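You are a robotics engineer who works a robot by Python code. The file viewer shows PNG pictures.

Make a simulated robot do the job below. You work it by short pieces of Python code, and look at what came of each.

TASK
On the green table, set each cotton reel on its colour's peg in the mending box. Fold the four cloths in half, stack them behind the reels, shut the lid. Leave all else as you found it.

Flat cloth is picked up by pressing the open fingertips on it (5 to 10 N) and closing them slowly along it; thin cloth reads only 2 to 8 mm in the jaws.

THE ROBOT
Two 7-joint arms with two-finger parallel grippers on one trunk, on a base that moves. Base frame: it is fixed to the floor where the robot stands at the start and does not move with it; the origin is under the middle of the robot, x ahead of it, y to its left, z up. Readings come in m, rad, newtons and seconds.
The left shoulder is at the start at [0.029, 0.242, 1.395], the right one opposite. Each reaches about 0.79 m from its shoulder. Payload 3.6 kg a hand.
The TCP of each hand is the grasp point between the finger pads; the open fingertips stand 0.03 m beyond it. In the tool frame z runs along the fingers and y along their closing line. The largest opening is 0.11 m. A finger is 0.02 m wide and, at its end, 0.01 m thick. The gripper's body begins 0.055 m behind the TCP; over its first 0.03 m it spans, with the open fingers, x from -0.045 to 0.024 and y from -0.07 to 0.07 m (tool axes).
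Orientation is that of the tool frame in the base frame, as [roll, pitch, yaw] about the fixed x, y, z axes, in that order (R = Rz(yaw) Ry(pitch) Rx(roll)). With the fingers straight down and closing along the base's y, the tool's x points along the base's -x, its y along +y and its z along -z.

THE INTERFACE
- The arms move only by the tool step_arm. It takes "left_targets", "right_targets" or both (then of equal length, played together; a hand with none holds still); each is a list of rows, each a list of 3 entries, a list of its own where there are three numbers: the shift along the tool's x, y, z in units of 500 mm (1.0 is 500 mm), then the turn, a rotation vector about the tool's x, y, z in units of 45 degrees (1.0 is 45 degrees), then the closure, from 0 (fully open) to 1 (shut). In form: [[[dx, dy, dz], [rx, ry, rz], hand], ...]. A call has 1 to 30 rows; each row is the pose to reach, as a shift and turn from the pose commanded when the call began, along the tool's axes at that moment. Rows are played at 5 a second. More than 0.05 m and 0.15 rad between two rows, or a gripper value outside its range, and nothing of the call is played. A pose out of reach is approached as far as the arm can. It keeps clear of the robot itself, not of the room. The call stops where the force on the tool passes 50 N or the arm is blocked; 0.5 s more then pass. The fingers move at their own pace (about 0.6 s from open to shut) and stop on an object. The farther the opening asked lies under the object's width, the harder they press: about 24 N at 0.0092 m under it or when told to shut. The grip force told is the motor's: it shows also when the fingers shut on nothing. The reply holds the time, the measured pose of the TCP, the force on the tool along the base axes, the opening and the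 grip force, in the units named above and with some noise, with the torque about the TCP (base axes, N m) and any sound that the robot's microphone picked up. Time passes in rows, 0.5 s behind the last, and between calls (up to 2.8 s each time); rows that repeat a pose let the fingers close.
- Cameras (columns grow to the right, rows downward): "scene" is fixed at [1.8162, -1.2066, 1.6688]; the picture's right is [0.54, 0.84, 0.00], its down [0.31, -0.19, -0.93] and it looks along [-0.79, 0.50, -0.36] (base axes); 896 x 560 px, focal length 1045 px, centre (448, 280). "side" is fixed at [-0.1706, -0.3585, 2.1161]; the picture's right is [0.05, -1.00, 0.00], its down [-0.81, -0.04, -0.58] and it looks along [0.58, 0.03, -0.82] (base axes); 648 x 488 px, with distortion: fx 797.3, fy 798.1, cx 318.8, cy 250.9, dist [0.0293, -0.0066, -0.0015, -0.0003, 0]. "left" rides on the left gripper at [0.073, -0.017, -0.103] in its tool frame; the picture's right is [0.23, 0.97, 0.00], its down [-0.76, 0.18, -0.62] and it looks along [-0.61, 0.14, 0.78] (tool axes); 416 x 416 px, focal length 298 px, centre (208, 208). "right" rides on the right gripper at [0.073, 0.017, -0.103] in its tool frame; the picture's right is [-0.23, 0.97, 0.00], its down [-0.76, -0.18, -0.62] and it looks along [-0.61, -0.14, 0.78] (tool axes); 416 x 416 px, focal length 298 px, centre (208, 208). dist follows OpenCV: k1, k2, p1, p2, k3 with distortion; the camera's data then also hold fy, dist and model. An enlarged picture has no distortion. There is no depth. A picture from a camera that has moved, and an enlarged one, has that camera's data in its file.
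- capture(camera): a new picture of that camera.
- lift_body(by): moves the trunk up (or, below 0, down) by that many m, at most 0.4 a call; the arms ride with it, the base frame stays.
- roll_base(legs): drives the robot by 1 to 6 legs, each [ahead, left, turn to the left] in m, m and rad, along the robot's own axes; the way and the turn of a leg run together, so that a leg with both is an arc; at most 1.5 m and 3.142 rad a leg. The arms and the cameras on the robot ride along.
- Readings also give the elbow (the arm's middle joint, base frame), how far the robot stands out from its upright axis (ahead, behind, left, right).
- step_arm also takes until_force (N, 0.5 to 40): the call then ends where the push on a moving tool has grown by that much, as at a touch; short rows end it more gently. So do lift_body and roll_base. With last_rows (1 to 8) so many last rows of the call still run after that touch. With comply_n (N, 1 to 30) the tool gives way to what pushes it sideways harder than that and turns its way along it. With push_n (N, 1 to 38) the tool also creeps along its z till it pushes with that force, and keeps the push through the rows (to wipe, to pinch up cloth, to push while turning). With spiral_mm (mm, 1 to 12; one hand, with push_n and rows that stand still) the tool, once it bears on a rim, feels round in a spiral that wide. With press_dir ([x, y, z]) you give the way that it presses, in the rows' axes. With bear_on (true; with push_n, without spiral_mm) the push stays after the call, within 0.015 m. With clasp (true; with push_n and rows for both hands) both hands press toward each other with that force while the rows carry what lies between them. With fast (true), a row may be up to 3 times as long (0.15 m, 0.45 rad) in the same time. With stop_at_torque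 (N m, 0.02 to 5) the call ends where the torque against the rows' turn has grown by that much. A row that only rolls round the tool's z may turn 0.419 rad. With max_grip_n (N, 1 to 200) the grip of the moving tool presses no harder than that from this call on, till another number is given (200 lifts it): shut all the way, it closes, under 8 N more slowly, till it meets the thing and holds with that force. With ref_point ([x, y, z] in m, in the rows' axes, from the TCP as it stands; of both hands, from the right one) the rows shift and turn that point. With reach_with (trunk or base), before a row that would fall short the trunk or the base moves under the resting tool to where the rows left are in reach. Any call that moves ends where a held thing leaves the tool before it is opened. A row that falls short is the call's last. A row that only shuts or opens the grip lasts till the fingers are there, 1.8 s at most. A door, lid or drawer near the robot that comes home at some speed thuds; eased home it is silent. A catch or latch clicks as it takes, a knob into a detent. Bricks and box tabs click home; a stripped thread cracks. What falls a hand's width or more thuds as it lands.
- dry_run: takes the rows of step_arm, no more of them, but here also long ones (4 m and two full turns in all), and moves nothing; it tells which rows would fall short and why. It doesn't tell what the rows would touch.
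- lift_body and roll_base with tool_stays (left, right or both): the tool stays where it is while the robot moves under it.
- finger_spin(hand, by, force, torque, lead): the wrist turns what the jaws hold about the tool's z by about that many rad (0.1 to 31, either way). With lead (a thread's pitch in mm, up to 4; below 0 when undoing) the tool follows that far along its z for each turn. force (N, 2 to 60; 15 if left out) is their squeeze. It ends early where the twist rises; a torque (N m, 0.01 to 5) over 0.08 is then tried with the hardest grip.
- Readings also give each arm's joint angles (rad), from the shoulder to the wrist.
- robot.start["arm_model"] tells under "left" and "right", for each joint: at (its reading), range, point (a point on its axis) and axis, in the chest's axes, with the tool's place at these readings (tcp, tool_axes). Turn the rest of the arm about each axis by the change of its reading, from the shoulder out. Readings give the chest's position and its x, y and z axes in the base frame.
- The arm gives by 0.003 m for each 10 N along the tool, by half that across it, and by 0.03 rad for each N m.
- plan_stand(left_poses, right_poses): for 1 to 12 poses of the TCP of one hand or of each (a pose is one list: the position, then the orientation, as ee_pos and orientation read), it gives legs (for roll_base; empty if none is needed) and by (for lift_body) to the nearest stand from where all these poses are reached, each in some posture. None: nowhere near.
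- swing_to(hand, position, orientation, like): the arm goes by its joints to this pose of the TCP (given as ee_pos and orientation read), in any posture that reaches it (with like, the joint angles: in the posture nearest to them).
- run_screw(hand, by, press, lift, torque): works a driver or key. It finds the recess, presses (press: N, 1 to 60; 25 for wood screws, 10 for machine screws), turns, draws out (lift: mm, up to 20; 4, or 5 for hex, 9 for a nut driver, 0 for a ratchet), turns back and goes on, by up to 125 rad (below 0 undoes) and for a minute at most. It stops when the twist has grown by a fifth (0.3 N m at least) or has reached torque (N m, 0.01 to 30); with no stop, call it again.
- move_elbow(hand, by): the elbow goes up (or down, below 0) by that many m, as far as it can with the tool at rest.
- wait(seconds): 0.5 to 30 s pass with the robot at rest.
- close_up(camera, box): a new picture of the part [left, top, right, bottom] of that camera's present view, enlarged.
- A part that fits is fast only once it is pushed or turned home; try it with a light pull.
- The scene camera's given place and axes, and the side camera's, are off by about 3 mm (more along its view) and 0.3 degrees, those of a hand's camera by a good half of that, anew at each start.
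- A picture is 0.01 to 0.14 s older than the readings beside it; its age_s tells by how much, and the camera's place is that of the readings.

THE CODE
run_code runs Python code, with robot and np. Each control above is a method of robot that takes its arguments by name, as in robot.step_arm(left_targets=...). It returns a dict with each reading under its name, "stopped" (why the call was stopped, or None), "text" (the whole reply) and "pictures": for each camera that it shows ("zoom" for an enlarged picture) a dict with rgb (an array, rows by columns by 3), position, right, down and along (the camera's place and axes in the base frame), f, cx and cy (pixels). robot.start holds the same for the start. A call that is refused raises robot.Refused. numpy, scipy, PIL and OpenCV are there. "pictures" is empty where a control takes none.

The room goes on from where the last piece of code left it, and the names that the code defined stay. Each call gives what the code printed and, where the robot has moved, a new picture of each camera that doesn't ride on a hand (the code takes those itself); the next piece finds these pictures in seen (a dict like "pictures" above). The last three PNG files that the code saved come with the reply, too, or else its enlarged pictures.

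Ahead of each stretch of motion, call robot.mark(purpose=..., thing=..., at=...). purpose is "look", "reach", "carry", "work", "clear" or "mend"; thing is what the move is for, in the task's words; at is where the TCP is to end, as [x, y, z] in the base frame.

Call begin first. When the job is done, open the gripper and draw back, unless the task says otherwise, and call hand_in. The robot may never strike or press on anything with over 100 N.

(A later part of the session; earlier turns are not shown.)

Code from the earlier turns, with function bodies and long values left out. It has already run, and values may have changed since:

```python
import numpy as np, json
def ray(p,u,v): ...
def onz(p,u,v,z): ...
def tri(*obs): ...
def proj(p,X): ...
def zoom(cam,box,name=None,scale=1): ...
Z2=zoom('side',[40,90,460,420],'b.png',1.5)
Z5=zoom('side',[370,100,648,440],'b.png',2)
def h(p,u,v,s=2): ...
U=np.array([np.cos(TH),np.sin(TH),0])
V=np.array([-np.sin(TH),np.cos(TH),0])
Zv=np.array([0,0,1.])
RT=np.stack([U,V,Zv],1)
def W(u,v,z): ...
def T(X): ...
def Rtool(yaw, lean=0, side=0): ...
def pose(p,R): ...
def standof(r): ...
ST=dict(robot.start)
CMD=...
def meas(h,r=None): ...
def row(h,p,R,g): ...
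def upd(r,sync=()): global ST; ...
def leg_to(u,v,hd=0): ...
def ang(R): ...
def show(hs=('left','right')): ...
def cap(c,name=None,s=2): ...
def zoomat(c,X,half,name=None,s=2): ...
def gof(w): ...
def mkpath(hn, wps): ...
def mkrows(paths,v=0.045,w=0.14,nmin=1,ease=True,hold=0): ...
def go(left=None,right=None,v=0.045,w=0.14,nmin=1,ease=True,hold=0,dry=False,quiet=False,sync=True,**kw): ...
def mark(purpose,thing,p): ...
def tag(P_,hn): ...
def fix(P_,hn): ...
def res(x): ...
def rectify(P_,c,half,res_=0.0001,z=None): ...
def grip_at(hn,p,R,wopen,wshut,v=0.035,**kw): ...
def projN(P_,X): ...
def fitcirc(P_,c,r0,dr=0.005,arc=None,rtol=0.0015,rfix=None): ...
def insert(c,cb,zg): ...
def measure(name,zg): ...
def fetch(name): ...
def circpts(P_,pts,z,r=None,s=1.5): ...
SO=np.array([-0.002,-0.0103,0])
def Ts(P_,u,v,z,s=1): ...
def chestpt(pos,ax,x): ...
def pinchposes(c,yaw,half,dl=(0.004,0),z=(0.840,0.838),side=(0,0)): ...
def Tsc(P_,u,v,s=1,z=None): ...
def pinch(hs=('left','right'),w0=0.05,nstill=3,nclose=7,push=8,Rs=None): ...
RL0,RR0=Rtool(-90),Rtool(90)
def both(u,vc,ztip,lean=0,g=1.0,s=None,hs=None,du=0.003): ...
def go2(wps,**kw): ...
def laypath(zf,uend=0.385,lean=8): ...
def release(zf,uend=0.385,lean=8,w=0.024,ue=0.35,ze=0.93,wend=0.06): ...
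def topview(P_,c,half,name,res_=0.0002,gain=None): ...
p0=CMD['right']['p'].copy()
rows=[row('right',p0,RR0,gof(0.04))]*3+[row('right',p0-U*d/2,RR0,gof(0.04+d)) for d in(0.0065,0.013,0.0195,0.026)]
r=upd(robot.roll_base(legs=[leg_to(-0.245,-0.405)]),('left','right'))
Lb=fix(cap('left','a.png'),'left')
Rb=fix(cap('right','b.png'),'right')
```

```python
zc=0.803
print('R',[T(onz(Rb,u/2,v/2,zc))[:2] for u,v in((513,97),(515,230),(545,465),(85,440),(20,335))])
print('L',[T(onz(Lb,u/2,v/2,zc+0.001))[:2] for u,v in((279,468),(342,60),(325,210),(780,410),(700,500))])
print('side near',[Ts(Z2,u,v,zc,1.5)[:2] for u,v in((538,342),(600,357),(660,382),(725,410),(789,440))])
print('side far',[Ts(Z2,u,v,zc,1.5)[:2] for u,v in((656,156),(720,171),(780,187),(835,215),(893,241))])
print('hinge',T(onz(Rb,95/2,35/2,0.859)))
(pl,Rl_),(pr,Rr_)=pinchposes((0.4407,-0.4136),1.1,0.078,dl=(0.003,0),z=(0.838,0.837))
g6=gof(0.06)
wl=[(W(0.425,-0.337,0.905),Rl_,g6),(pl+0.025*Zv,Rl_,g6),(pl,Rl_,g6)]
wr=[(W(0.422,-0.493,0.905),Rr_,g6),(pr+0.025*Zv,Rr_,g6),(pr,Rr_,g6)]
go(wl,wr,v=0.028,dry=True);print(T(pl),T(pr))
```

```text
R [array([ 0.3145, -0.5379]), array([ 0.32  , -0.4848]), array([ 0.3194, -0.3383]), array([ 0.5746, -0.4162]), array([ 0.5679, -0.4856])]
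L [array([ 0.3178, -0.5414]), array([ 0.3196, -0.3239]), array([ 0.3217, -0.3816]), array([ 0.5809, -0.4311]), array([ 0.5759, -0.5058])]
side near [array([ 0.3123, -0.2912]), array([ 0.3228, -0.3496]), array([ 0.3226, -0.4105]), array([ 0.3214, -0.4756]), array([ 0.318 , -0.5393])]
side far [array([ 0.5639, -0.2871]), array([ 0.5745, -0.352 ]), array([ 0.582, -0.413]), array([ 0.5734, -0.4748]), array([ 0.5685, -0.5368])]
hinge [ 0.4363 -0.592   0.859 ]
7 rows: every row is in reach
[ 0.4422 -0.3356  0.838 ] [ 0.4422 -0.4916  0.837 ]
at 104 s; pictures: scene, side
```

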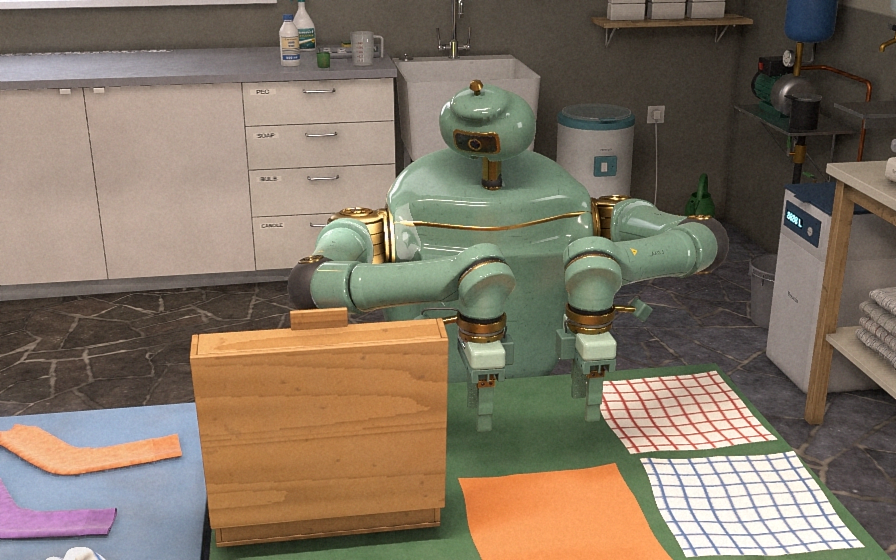

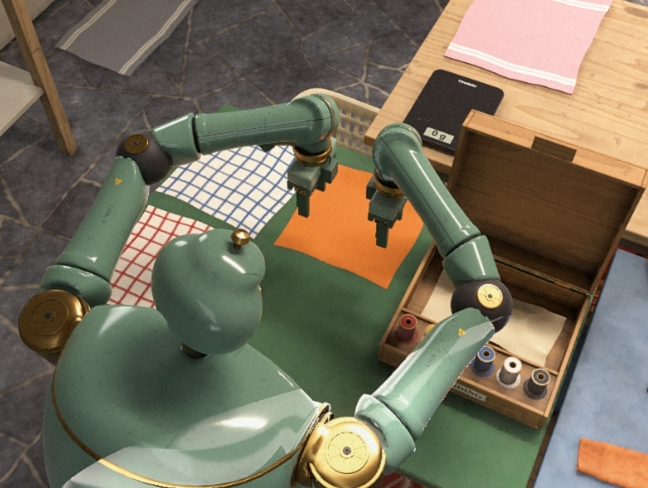

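```python
go(wl,wr,v=0.028)
TQ0={hn:np.array(ST[hn+'_ft_torque']) for hn in('left','right')};F0={hn:np.array(ST[hn+'_wrist_force']) for hn in('left','right')}
def press(Rs,w0=0.06,n=4,push=9):
    rows={hn+'_targets':[row(hn,CMD[hn]['p'],Rs[hn],gof(w0))]*n for hn in Rs}
    r=robot.step_arm(**rows,push_n=push);upd(r,tuple(Rs));show()
    out={}
    for hn in Rs:
        tq=RT.T@(np.array(ST[hn+'_ft_torque'])-TQ0[hn]);F=RT.T@(np.array(ST[hn+'_wrist_force'])-F0[hn])
        # force acts at the fingertips, 0.03 below the TCP: tq_v = -0.03*F_u - du*F_z
        du=(-tq[1]-0.03*F[0])/F[2];out[hn]=du;print(hn,'dF',F,'dT',tq,'load centre along u',round(du,4))
    return out
mark('work','orange cloth',W(0.442,-0.4916,0.832))
bal=press({'left':Rl_,'right':Rr_})
cap('left','a.png');cap('right','b.png');zoom('side',[330,130,500,280],'c.png',1.5)
```

```text
7 rows ["left joints allow a turn about the tool's z of: [2.793, -3.491]", "right joints allow a turn about the tool's z of: [3.316, -2.793]"]
t 106.1 stopped None base [-0.2452 -0.4075] 0.44 chest [-0.1364 -0.4083  1.0488]
left [ 0.4421 -0.3356  0.837 ] (array([ 0.001,  0.   , -1.   ]), -88.8) open 0.0603 gf 0.0 F [-0.1429 -0.172   0.1   ] elb [ 0.1927 -0.1874  1.0301] q [1.826, 0.019, -1.511, 0.665, 2.11, -1.909, -0.297]
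right [ 0.4423 -0.4918  0.8371] (array([ 0.002, -0.001, -1.   ]), 91.3) open 0.0603 gf 0.1 F [0.2345 0.2122 0.3   ] elb [ 0.1944 -0.6421  1.009 ] q [1.737, 0.07, -1.267, 0.744, 1.948, -2.049, -0.26]
t 107.7 stopped None base [-0.2453 -0.4076] 0.44 chest [-0.1383 -0.4083  1.0491]
left [ 0.4419 -0.336   0.835 ] (array([ 0.009, -0.002, -1.   ]), -88.9) open 0.06 gf 0.1 F [-0.6253  0.9268  9.4   ] elb [ 0.1928 -0.1874  1.0279] q [1.819, 0.017, -1.51, 0.663, 2.096, -1.895, -0.307]
right [ 0.4417 -0.492   0.8336] (array([-0.002,  0.004, -1.   ]), 91.2) open 0.06 gf 0.0 F [ 2.1484 -0.9135  9.9   ] elb [ 0.1943 -0.6397  1.0071] q [1.73, 0.065, -1.264, 0.728, 1.937, -2.037, -0.276]
left dF [-0.4823  1.0988  9.3   ] dT [-0.0393 -0.1592  0.01  ] load centre along u 0.0187
right dF [ 1.9139 -1.1257  9.6   ] dT [0.0415 0.2039 0.02  ] load centre along u -0.0272
at 108 s; pictures: scene, side, a.png, b.png, c.png
```

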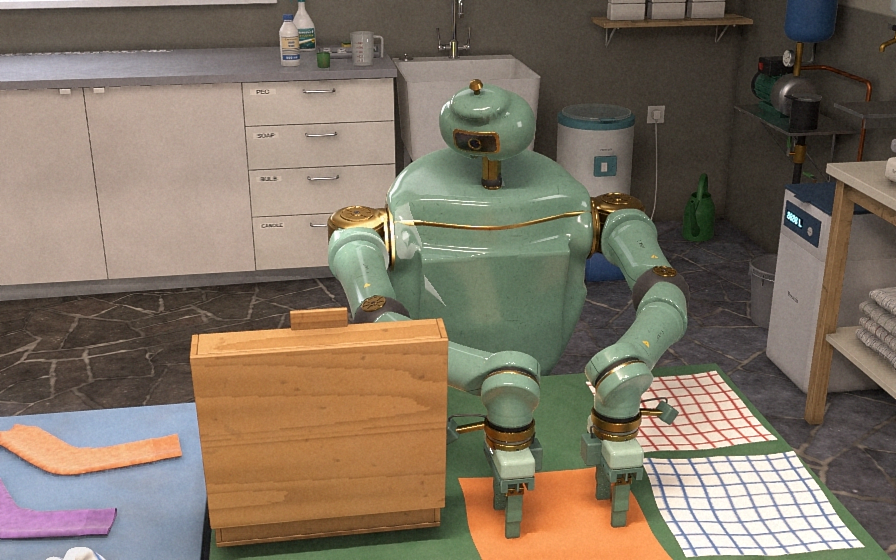

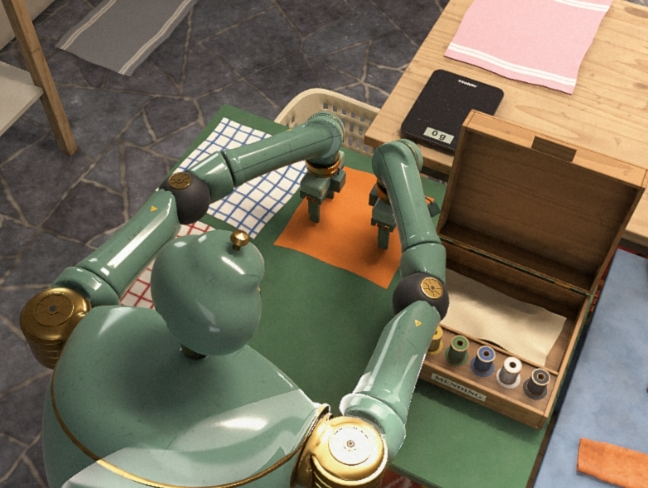

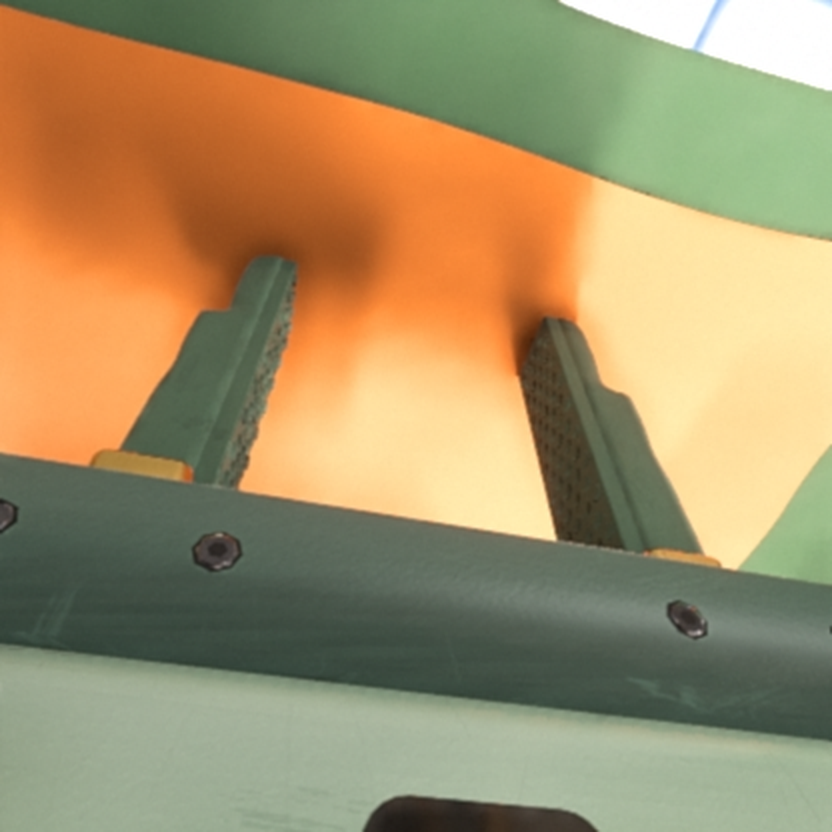

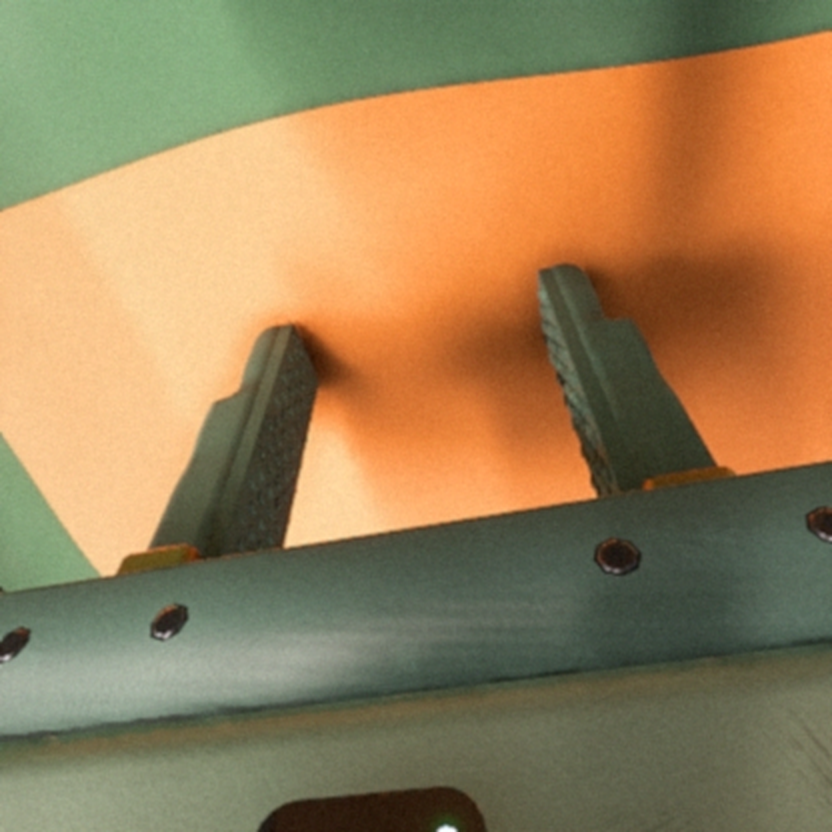

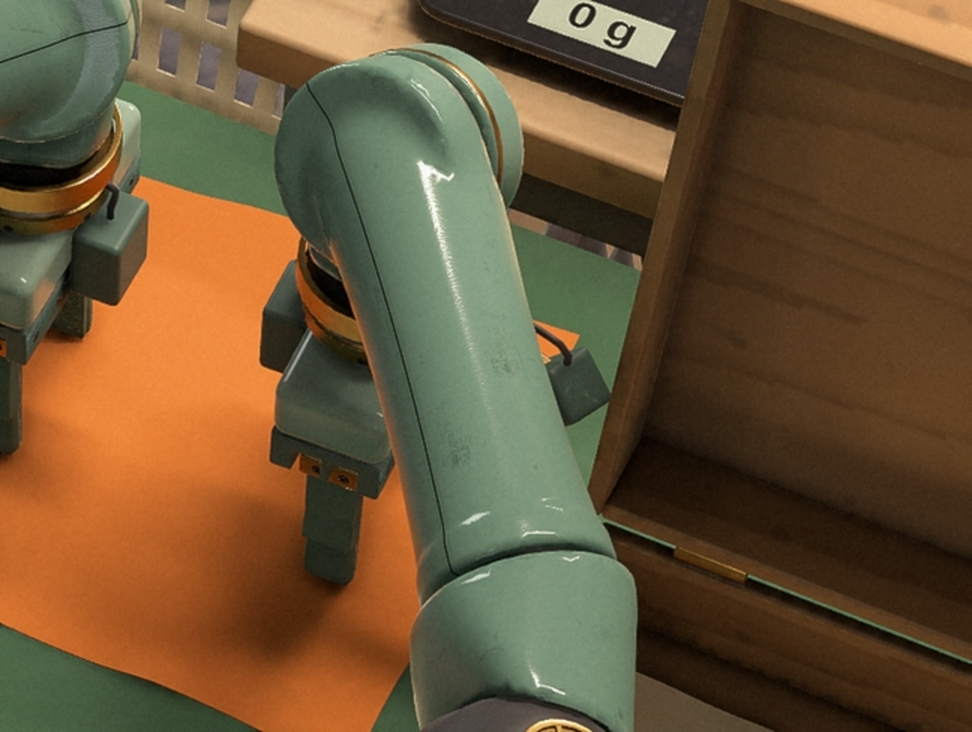

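```python
def relrow(hn,dl,w):
    R=CMD[hn]['R'];rv=R.T@(-V*dl)
    return [[0.,0.,0.],list(map(float,rv/(np.pi/4))),float(gof(w))]
def balance():
    out={}
    for hn in('left','right'):
        tq=RT.T@(np.array(ST[hn+'_ft_torque'])-TQ0[hn]);F=RT.T@(np.array(ST[hn+'_wrist_force'])-F0[hn])
        du=(-tq[1]-0.03*F[0])/F[2];out[hn]=du;print(hn,'dF',F,'dT',tq,'load centre along u',round(du,4))
    return out
def level(dl,w0=0.06,n=2,push=9):
    r=robot.step_arm(**{hn+'_targets':[relrow(hn,d,w0)]*n for hn,d in dl.items()},push_n=push);upd(r,tuple(dl));show();return balance()
bal=level({'left':0.010,'right':-0.014})
```

```text
t 108.3 stopped None base [-0.2452 -0.4075] 0.44 chest [-0.138  -0.4085  1.049 ]
left [ 0.4422 -0.336   0.835 ] (array([ 0.009, -0.002, -1.   ]), -88.9) open 0.0603 gf 0.1 F [0.1184 1.4717 8.6   ] elb [ 0.1928 -0.1874  1.0279] q [1.82, 0.021, -1.51, 0.668, 2.094, -1.894, -0.304]
right [ 0.4414 -0.492   0.8336] (array([-0.004,  0.007, -1.   ]), 91.1) open 0.0603 gf 0.6 F [ 2.5035 -0.9761  8.8   ] elb [ 0.194  -0.641   1.0069] q [1.73, 0.066, -1.262, 0.731, 1.941, -2.039, -0.272]
left dF [0.2614 1.6437 8.5   ] dT [ 0.0297  0.0567 -0.03  ] load centre along u -0.0076
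right dF [ 2.269  -1.1882  8.5   ] dT [ 0.0464 -0.0561  0.    ] load centre along u -0.0014
at 108 s; pictures: scene, side
```

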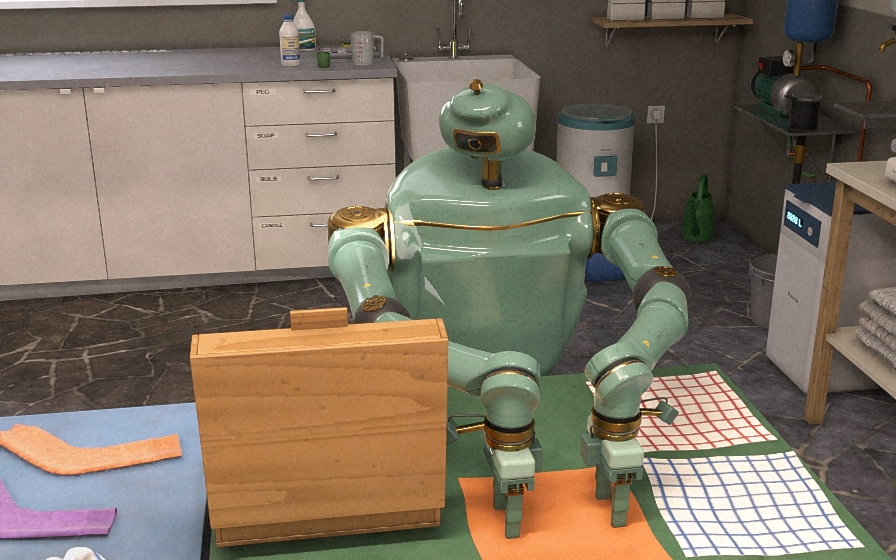

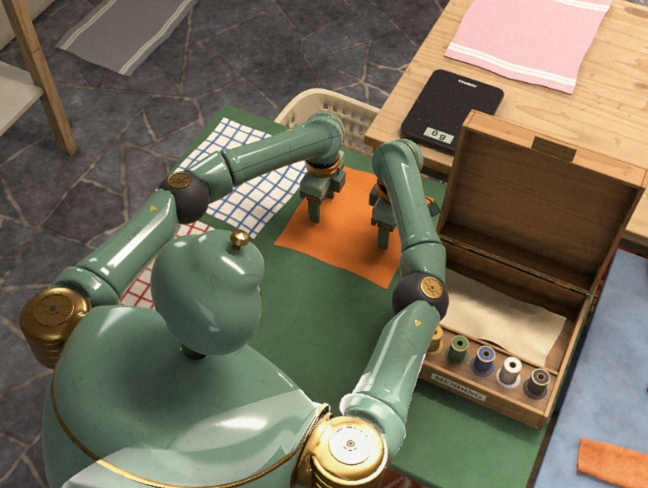

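```python
def closeup(dl,w0=0.06,nclose=8,push=9):
    ws=list(np.linspace(w0,0,nclose+1)[1:])+[0]
    r=robot.step_arm(**{hn+'_targets':[relrow(hn,d,w) for w in ws] for hn,d in dl.items()},push_n=push);upd(r,tuple(dl))
    for hn in dl: CMD[hn]['g']=1.0
    show()
closeup({'left':-0.003,'right':0.0})
cap('left','a.png');cap('right','b.png');Zq=zoom('scene',[440,420,700,560],'c.png',1.3)
```

```text
t 116.5 stopped None base [-0.2453 -0.4075] 0.44 chest [-0.1386 -0.4084  1.0491]
left [ 0.44   -0.3364  0.835 ] (array([ 0.009, -0.004, -1.   ]), -89.1) open 0.0081 gf 3.6 F [-3.676  -0.0847  8.7   ] elb [ 0.1928 -0.185   1.028 ] q [1.817, 0.028, -1.504, 0.688, 2.091, -1.895, -0.295]
right [ 0.4404 -0.491   0.8338] (array([-0.013,  0.009, -1.   ]), 91.0) open 0.002 gf 8.8 F [-2.9033  0.1453  8.1   ] elb [ 0.1936 -0.6379  1.007 ] q [1.728, 0.056, -1.253, 0.709, 1.944, -2.047, -0.278]
at 116 s; pictures: scene, side, a.png, b.png, c.png
```

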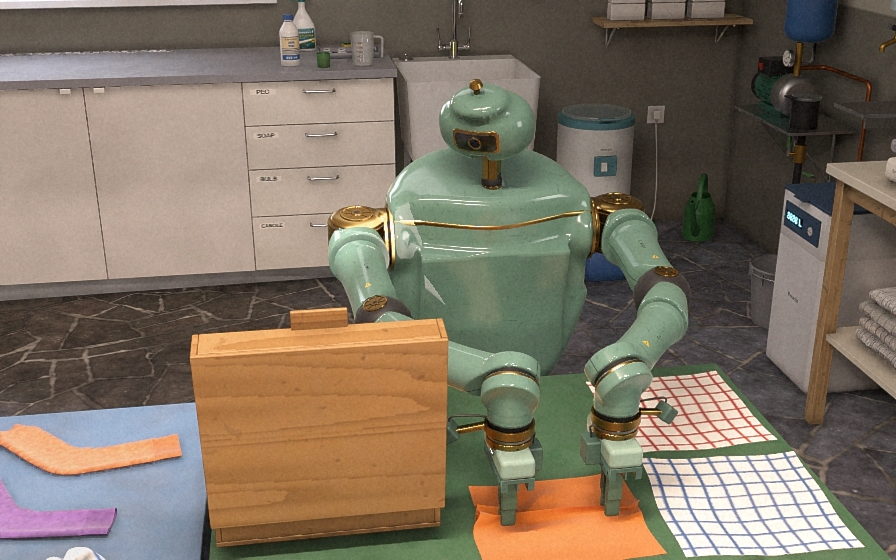

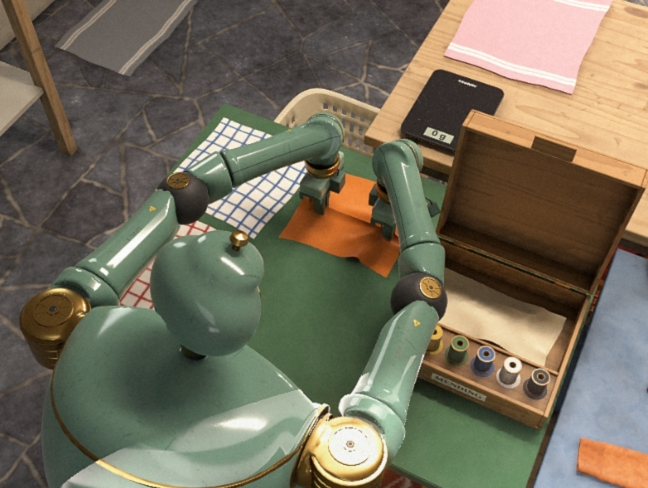

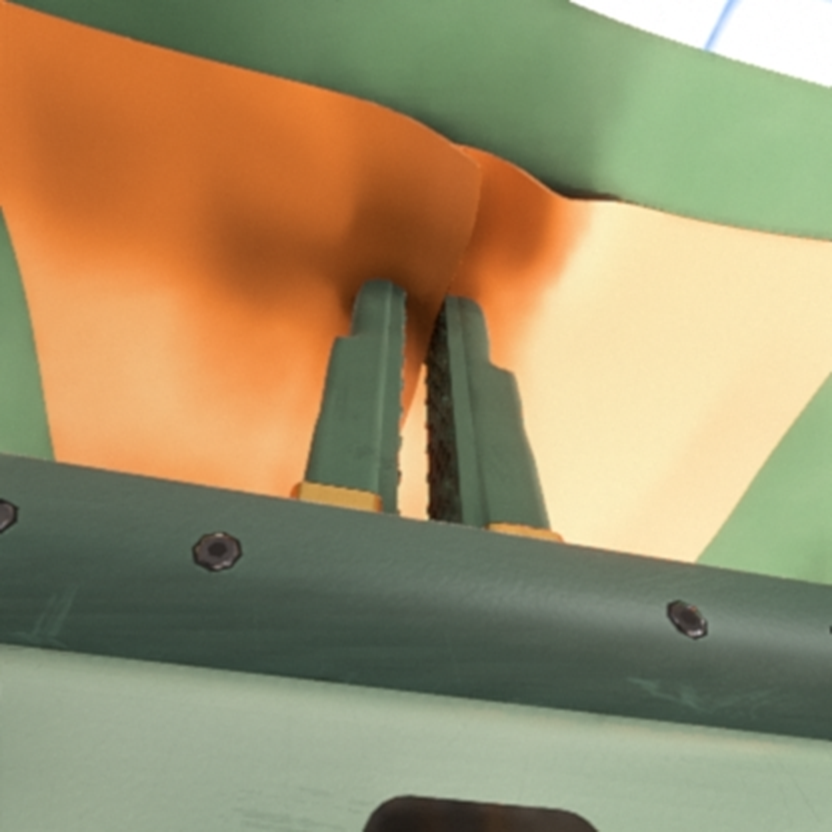

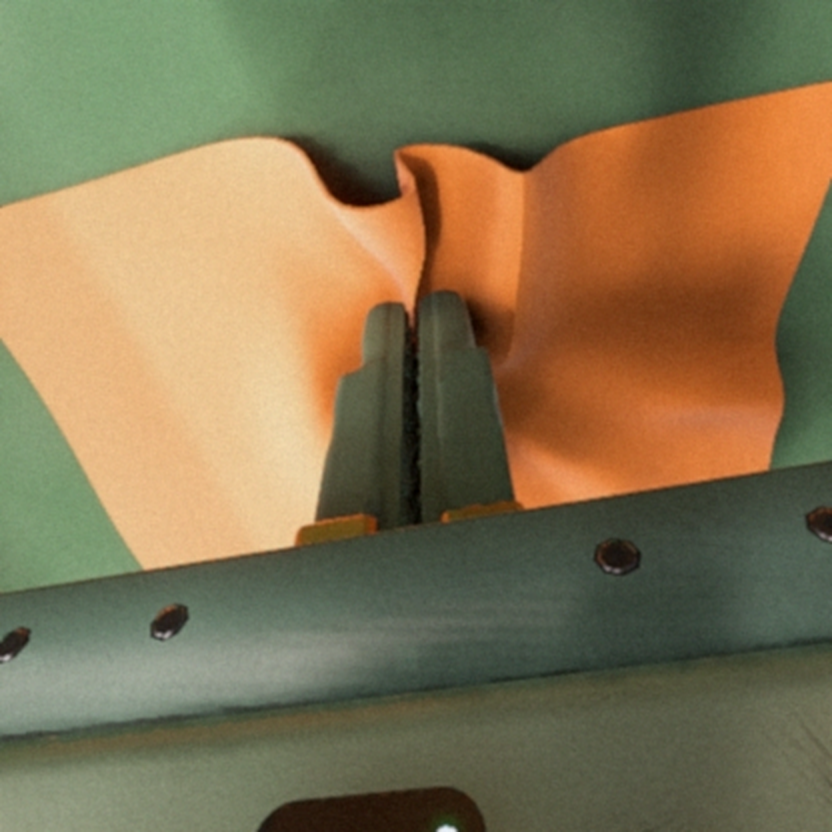

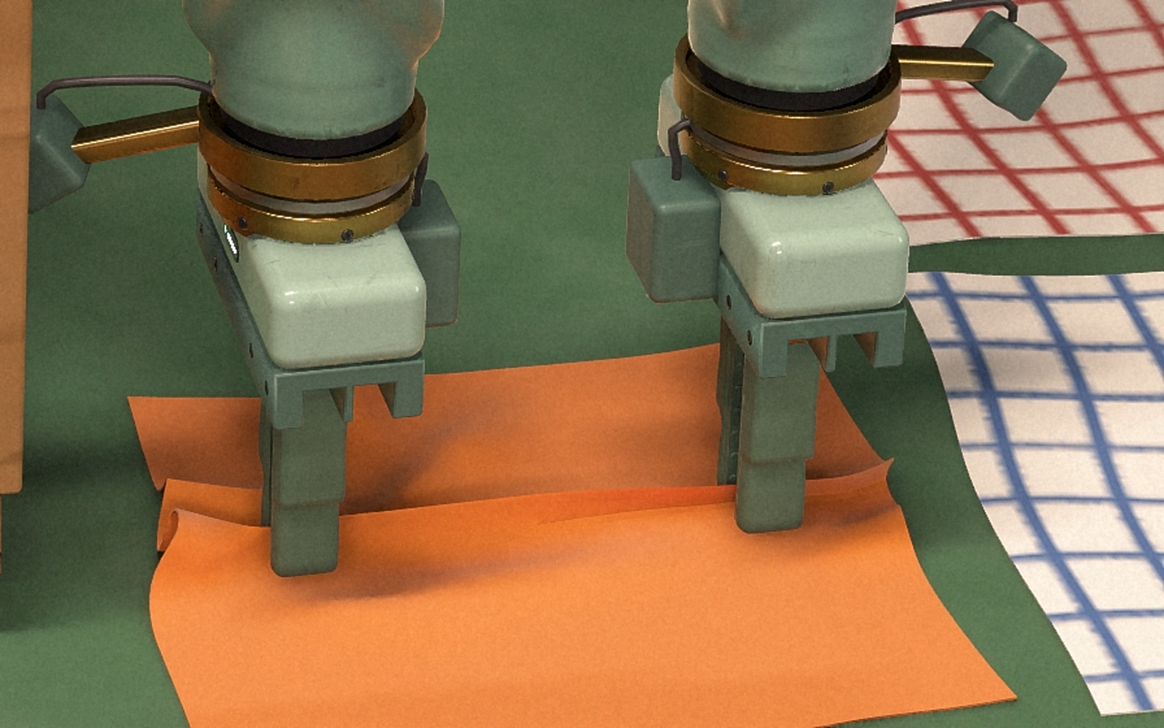

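```python
HS=0.0765
mark('work','orange cloth',W(0.297,-0.515,1.025))
def b2(*a,**k): k.setdefault('du',0.001);return both(*a,**k)
go2([b2(0.437,-0.4137,0.85),b2(0.415,-0.4137,0.92),b2(0.36,-0.423,0.975),b2(0.297,-0.438,0.995)],v=0.024)
cap('left','a.png');cap('right','b.png');Zq=zoom('scene',[440,300,680,500],'c.png',1.3)
```

```text
13 rows ["left joints allow a turn about the tool's z of: [3.84, -2.967]", "right joints allow a turn about the tool's z of: [3.142, -3.84]"]
t 119.5 stopped None base [-0.2452 -0.4075] 0.44 chest [-0.1366 -0.4083  1.0487]
left [ 0.3009 -0.3615  1.0207] (array([-0.002,  0.005, -1.   ]), -90.0) open 0.002 gf 21.3 F [-0.029   0.3149 -0.2   ] elb [ 0.1691 -0.1114  1.1509] q [2.224, 0.262, -1.524, 1.421, 2.66, -2.192, 0.389]
right [ 0.2983 -0.5139  1.0201] (array([-0.   , -0.007, -1.   ]), 89.7) open 0.002 gf 9.3 F [0.4065 0.0692 0.1   ] elb [ 0.1658 -0.7562  1.126 ] q [2.142, 0.445, -1.41, 1.562, 2.691, -2.349, 0.485]
at 121 s; pictures: scene, side, a.png, b.png, c.png
```

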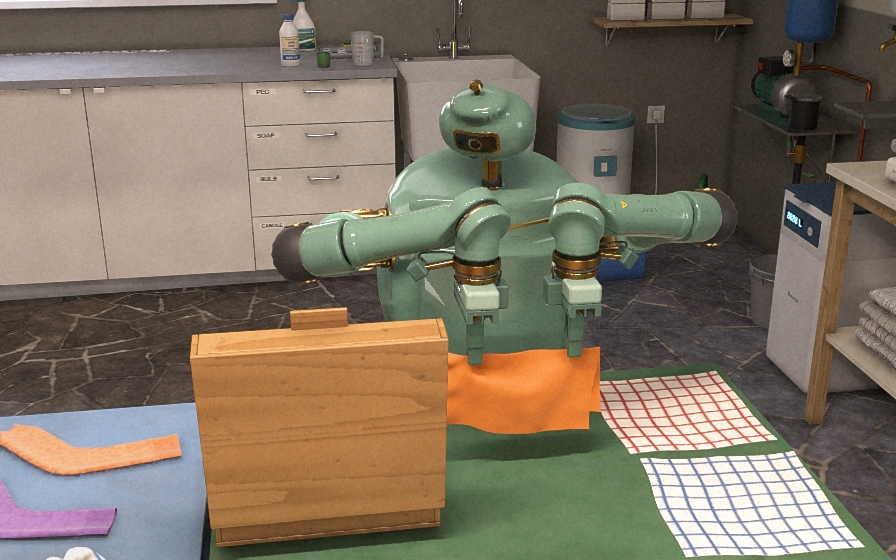

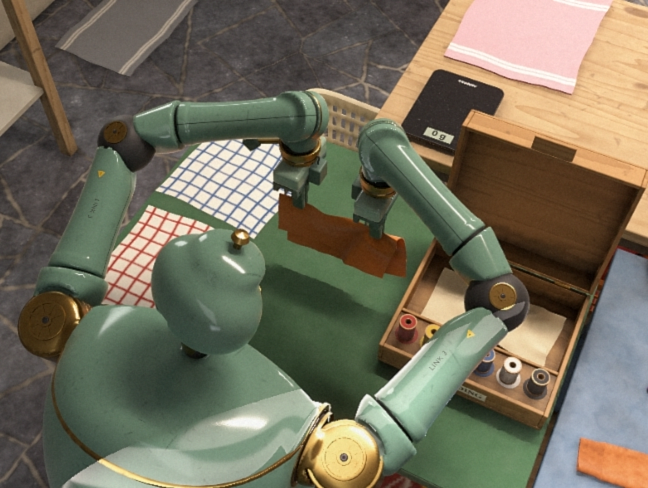

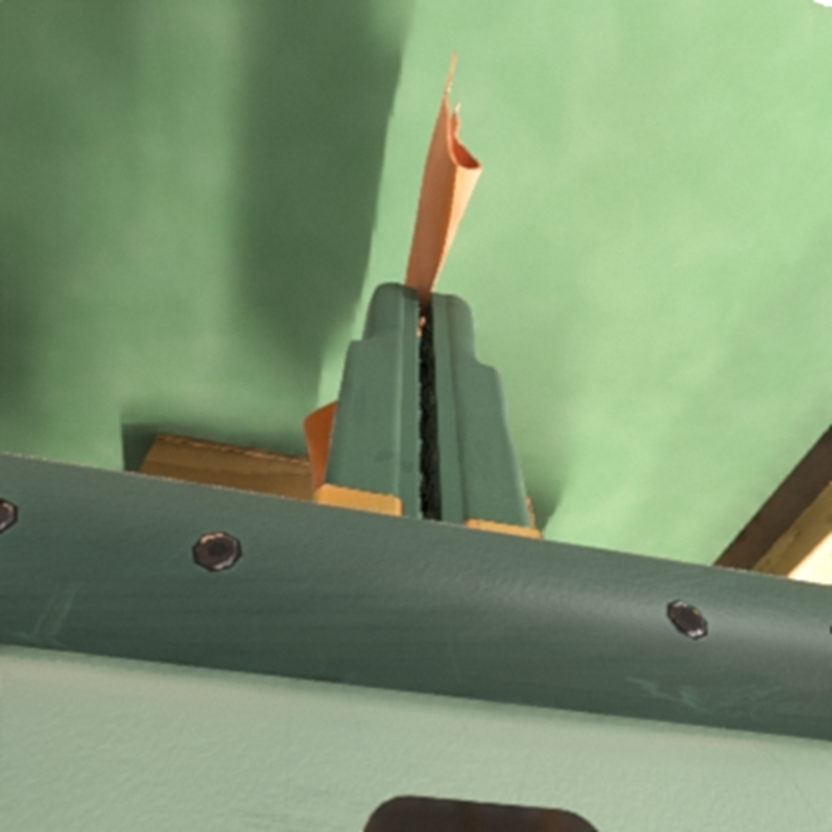

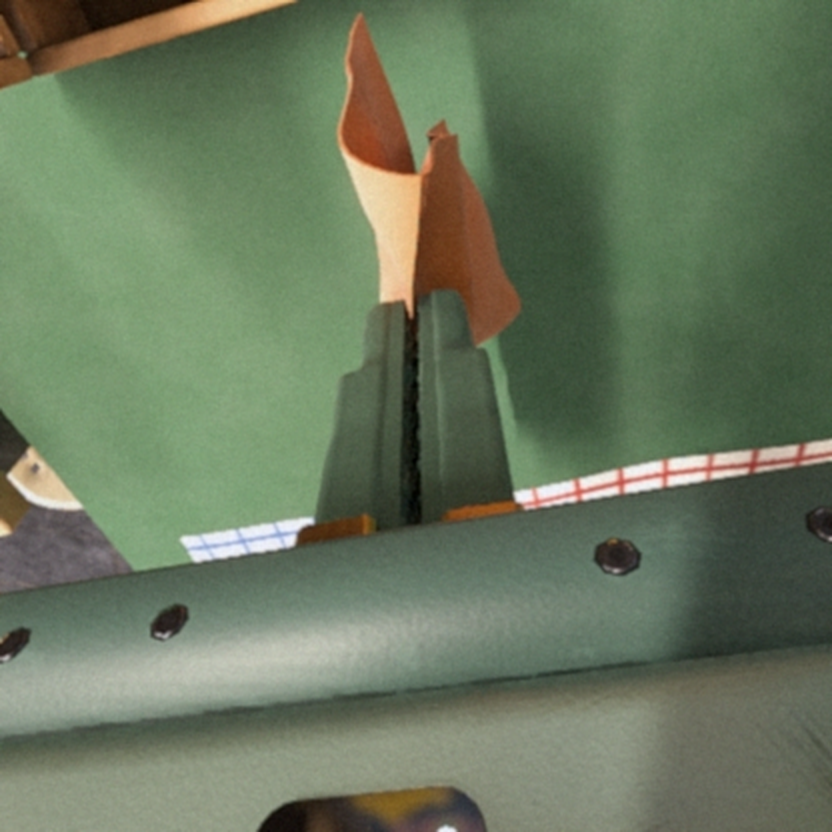

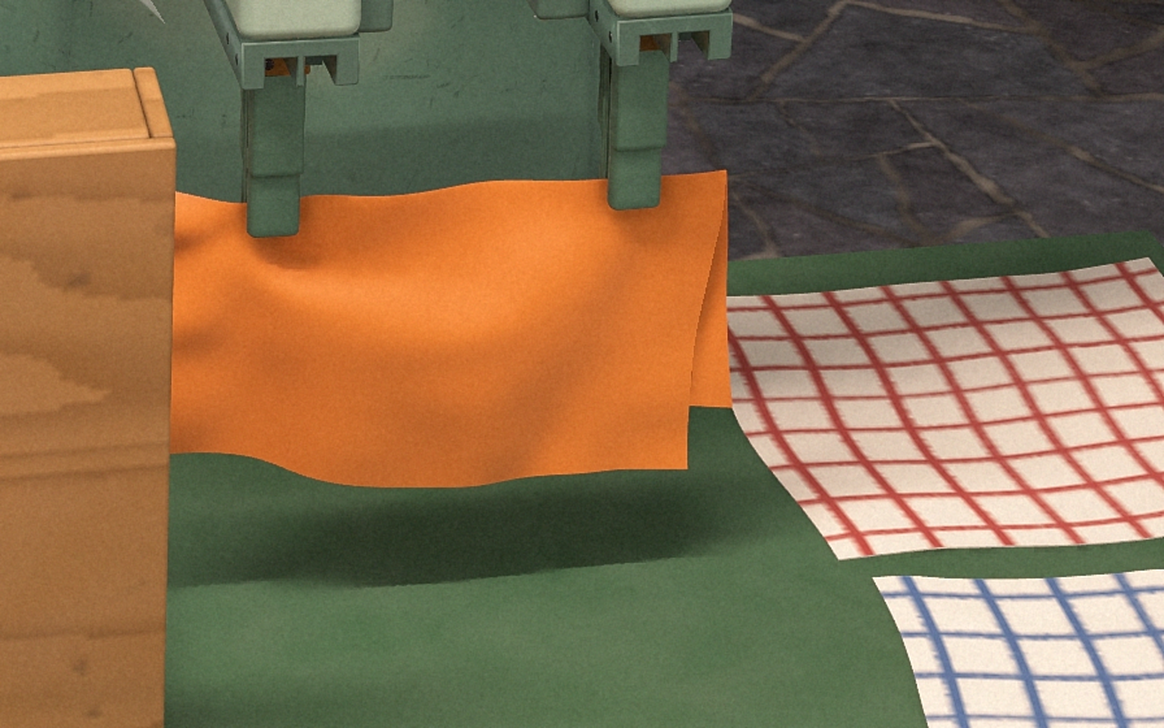

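```python
Zs=zoom('side',[265,180,425,295],'a.png',1.8)
Ra=fix(zoom('right',[130,0,300,190],'b.png',2),'right');La=fix(zoom('left',[150,10,290,170],'c.png',2),'left')
def onu(P_,u,v,uu):
    o,d=ray(P_,u,v);o=T(o);d=RT.T@d;return o+d*(uu-o[0])/d[0]
tipL=onu(Zq,634/1.3,209/1.3,0.309);tipR=onu(Zq,273/1.3,237/1.3,0.306);print(tipL,tipR)
for k,uv in dict(farL=(688,468),nearL=(731,407),ridgeL=(725,171),farmid=(420,487),farR=(175,453)).items(): print(k,onu(Zq,uv[0]/1.3,uv[1]/1.3,0.302)-[0,0,tipL[2]])
```

```text
[ 0.309  -0.3687  0.9989] [ 0.306  -0.5176  0.9957]
farL [ 0.302  -0.3376 -0.1265]
nearL [ 0.302  -0.3204 -0.0988]
ridgeL [ 0.302  -0.3289  0.011 ]
farmid [ 0.302  -0.4533 -0.1257]
farR [ 0.302  -0.557  -0.1009]
at 121 s; pictures: a.png, b.png, c.png
```

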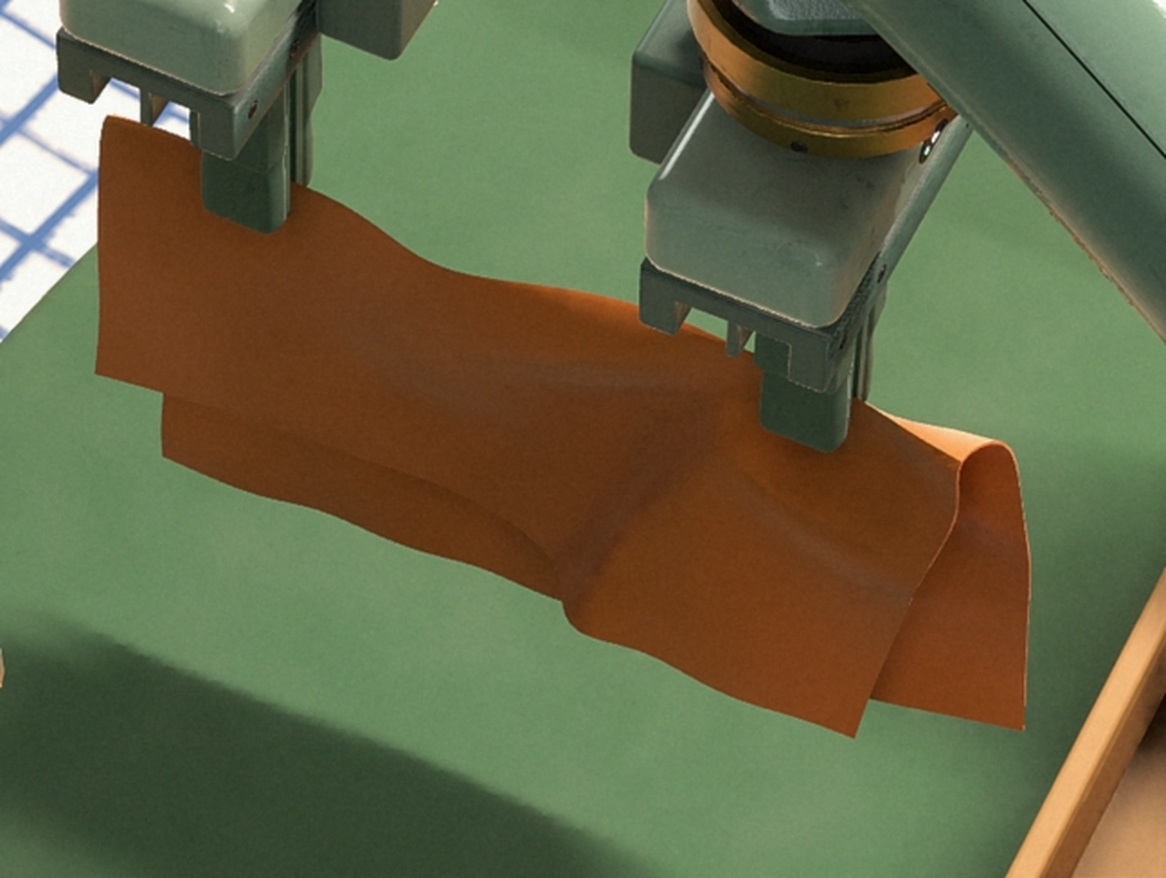

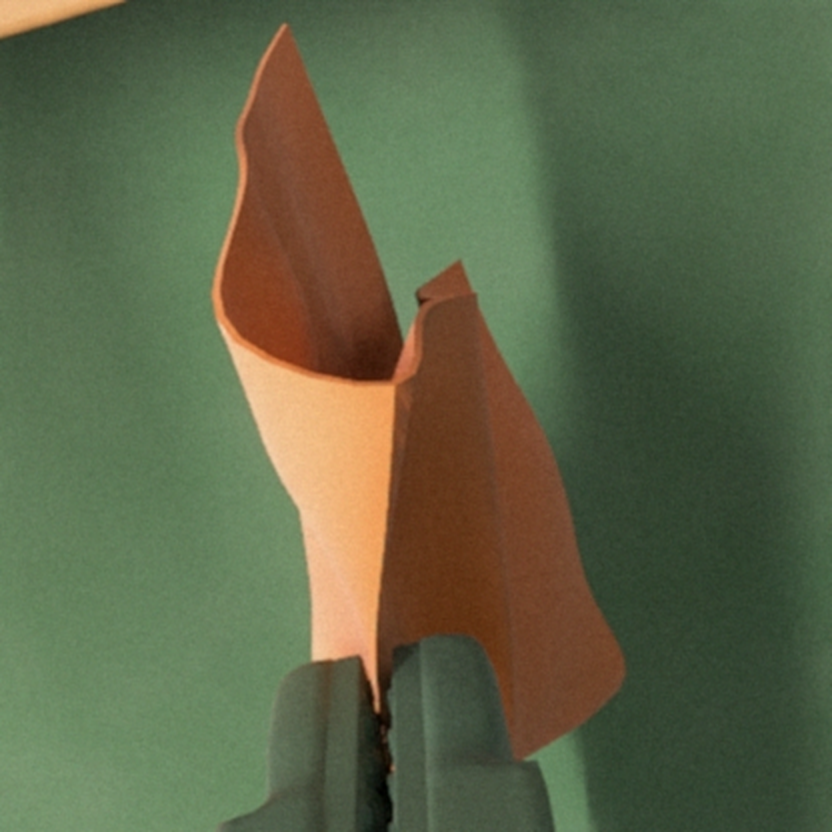

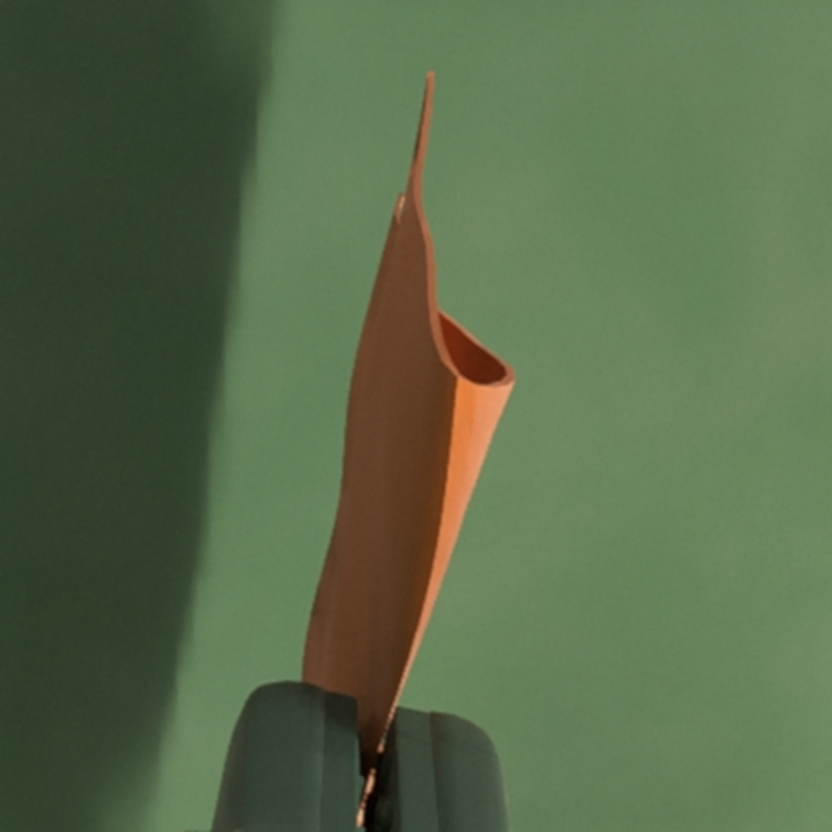

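```python
def sidefix(P_):
    Q=dict(P_);Q['position']=P_['position']+RT@SO;return Q
Zs_=sidefix(Zs)
for nm,P_,a,b in (('far right',Ra,(283,25),(1025,729)),('near right',Ra,(461,260),(855,737)),('near left',La,(430,72),(96,373)),('far left',La,(402,197),(163,455)),('pleat',Ra,(625,672),(575,628))):
    X,e=tri((P_,a[0]/2,a[1]/2),(Zs_,b[0]/1.8,b[1]/1.8));print(nm,T(X),np.round(e,4))
```

```text
far right [ 0.3004 -0.5771  0.8927] [0.0006 0.0006]
near right [ 0.281  -0.5393  0.8898] [0.0004 0.0004]
near left [ 0.2974 -0.3136  0.8883] [0.0004 0.0004]
far left [ 0.2988 -0.3324  0.8617] [0.001 0.001]
pleat [ 0.2657 -0.4685  0.9106] [0.0007 0.0007]
at 121 s; pictures: none, as the robot has not moved
```

```python
mark('carry','orange cloth',W(0.394,-0.81,0.866))
r=upd(robot.roll_base(legs=[leg_to(-0.255,-0.705)]),('left','right'));print(r['text'].split('chest axes')[1]);show()
VC=-0.733
def laypath(zf,uend=0.39,lean=8,u0=0.28):
    return [b2(u0,VC,zf+0.15,0),b2(u0,VC,zf+0.126,0),b2(u0+0.014,VC,zf+0.102,0),b2(0.33,VC,zf+0.067,-lean*0.4),b2(uend-0.024,VC,zf+0.035,-lean*0.8),b2(uend,VC,zf+0.016,-lean)]
assert not ST['stopped']
go2(laypath(0.82),v=0.016,dry=True)
cap('left','a.png');cap('right','b.png');Zs=zoom('side',[400,235,600,385],'c.png',1.8)
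```

```text
: [[0.8716, -0.3893, -0.298], [0.4079, 0.913, 0.0004], [0.2719, -0.1219, 0.9546]]
t 123.6 stopped None base [-0.2531 -0.713 ] -0.31 chest [-0.1481 -0.7123  1.0489]
left [ 0.2897 -0.6717  1.0212] (array([ 0.001,  0.007, -1.   ]), -90.8) open 0.002 gf 21.8 F [-0.3261 -0.2523 -0.2   ] elb [ 0.1622 -0.4192  1.151 ] q [2.224, 0.262, -1.524, 1.421, 2.66, -2.192, 0.391]
right [ 0.2858 -0.8233  1.0198] (array([-0.002, -0.007, -1.   ]), 89.0) open 0.002 gf 9.4 F [ 0.0916  0.0402 -0.1   ] elb [ 0.1501 -1.0635  1.1261] q [2.142, 0.443, -1.41, 1.559, 2.693, -2.349, 0.483]
15 rows: every row is in reach
at 124 s; pictures: scene, side, a.png, b.png, c.png
```

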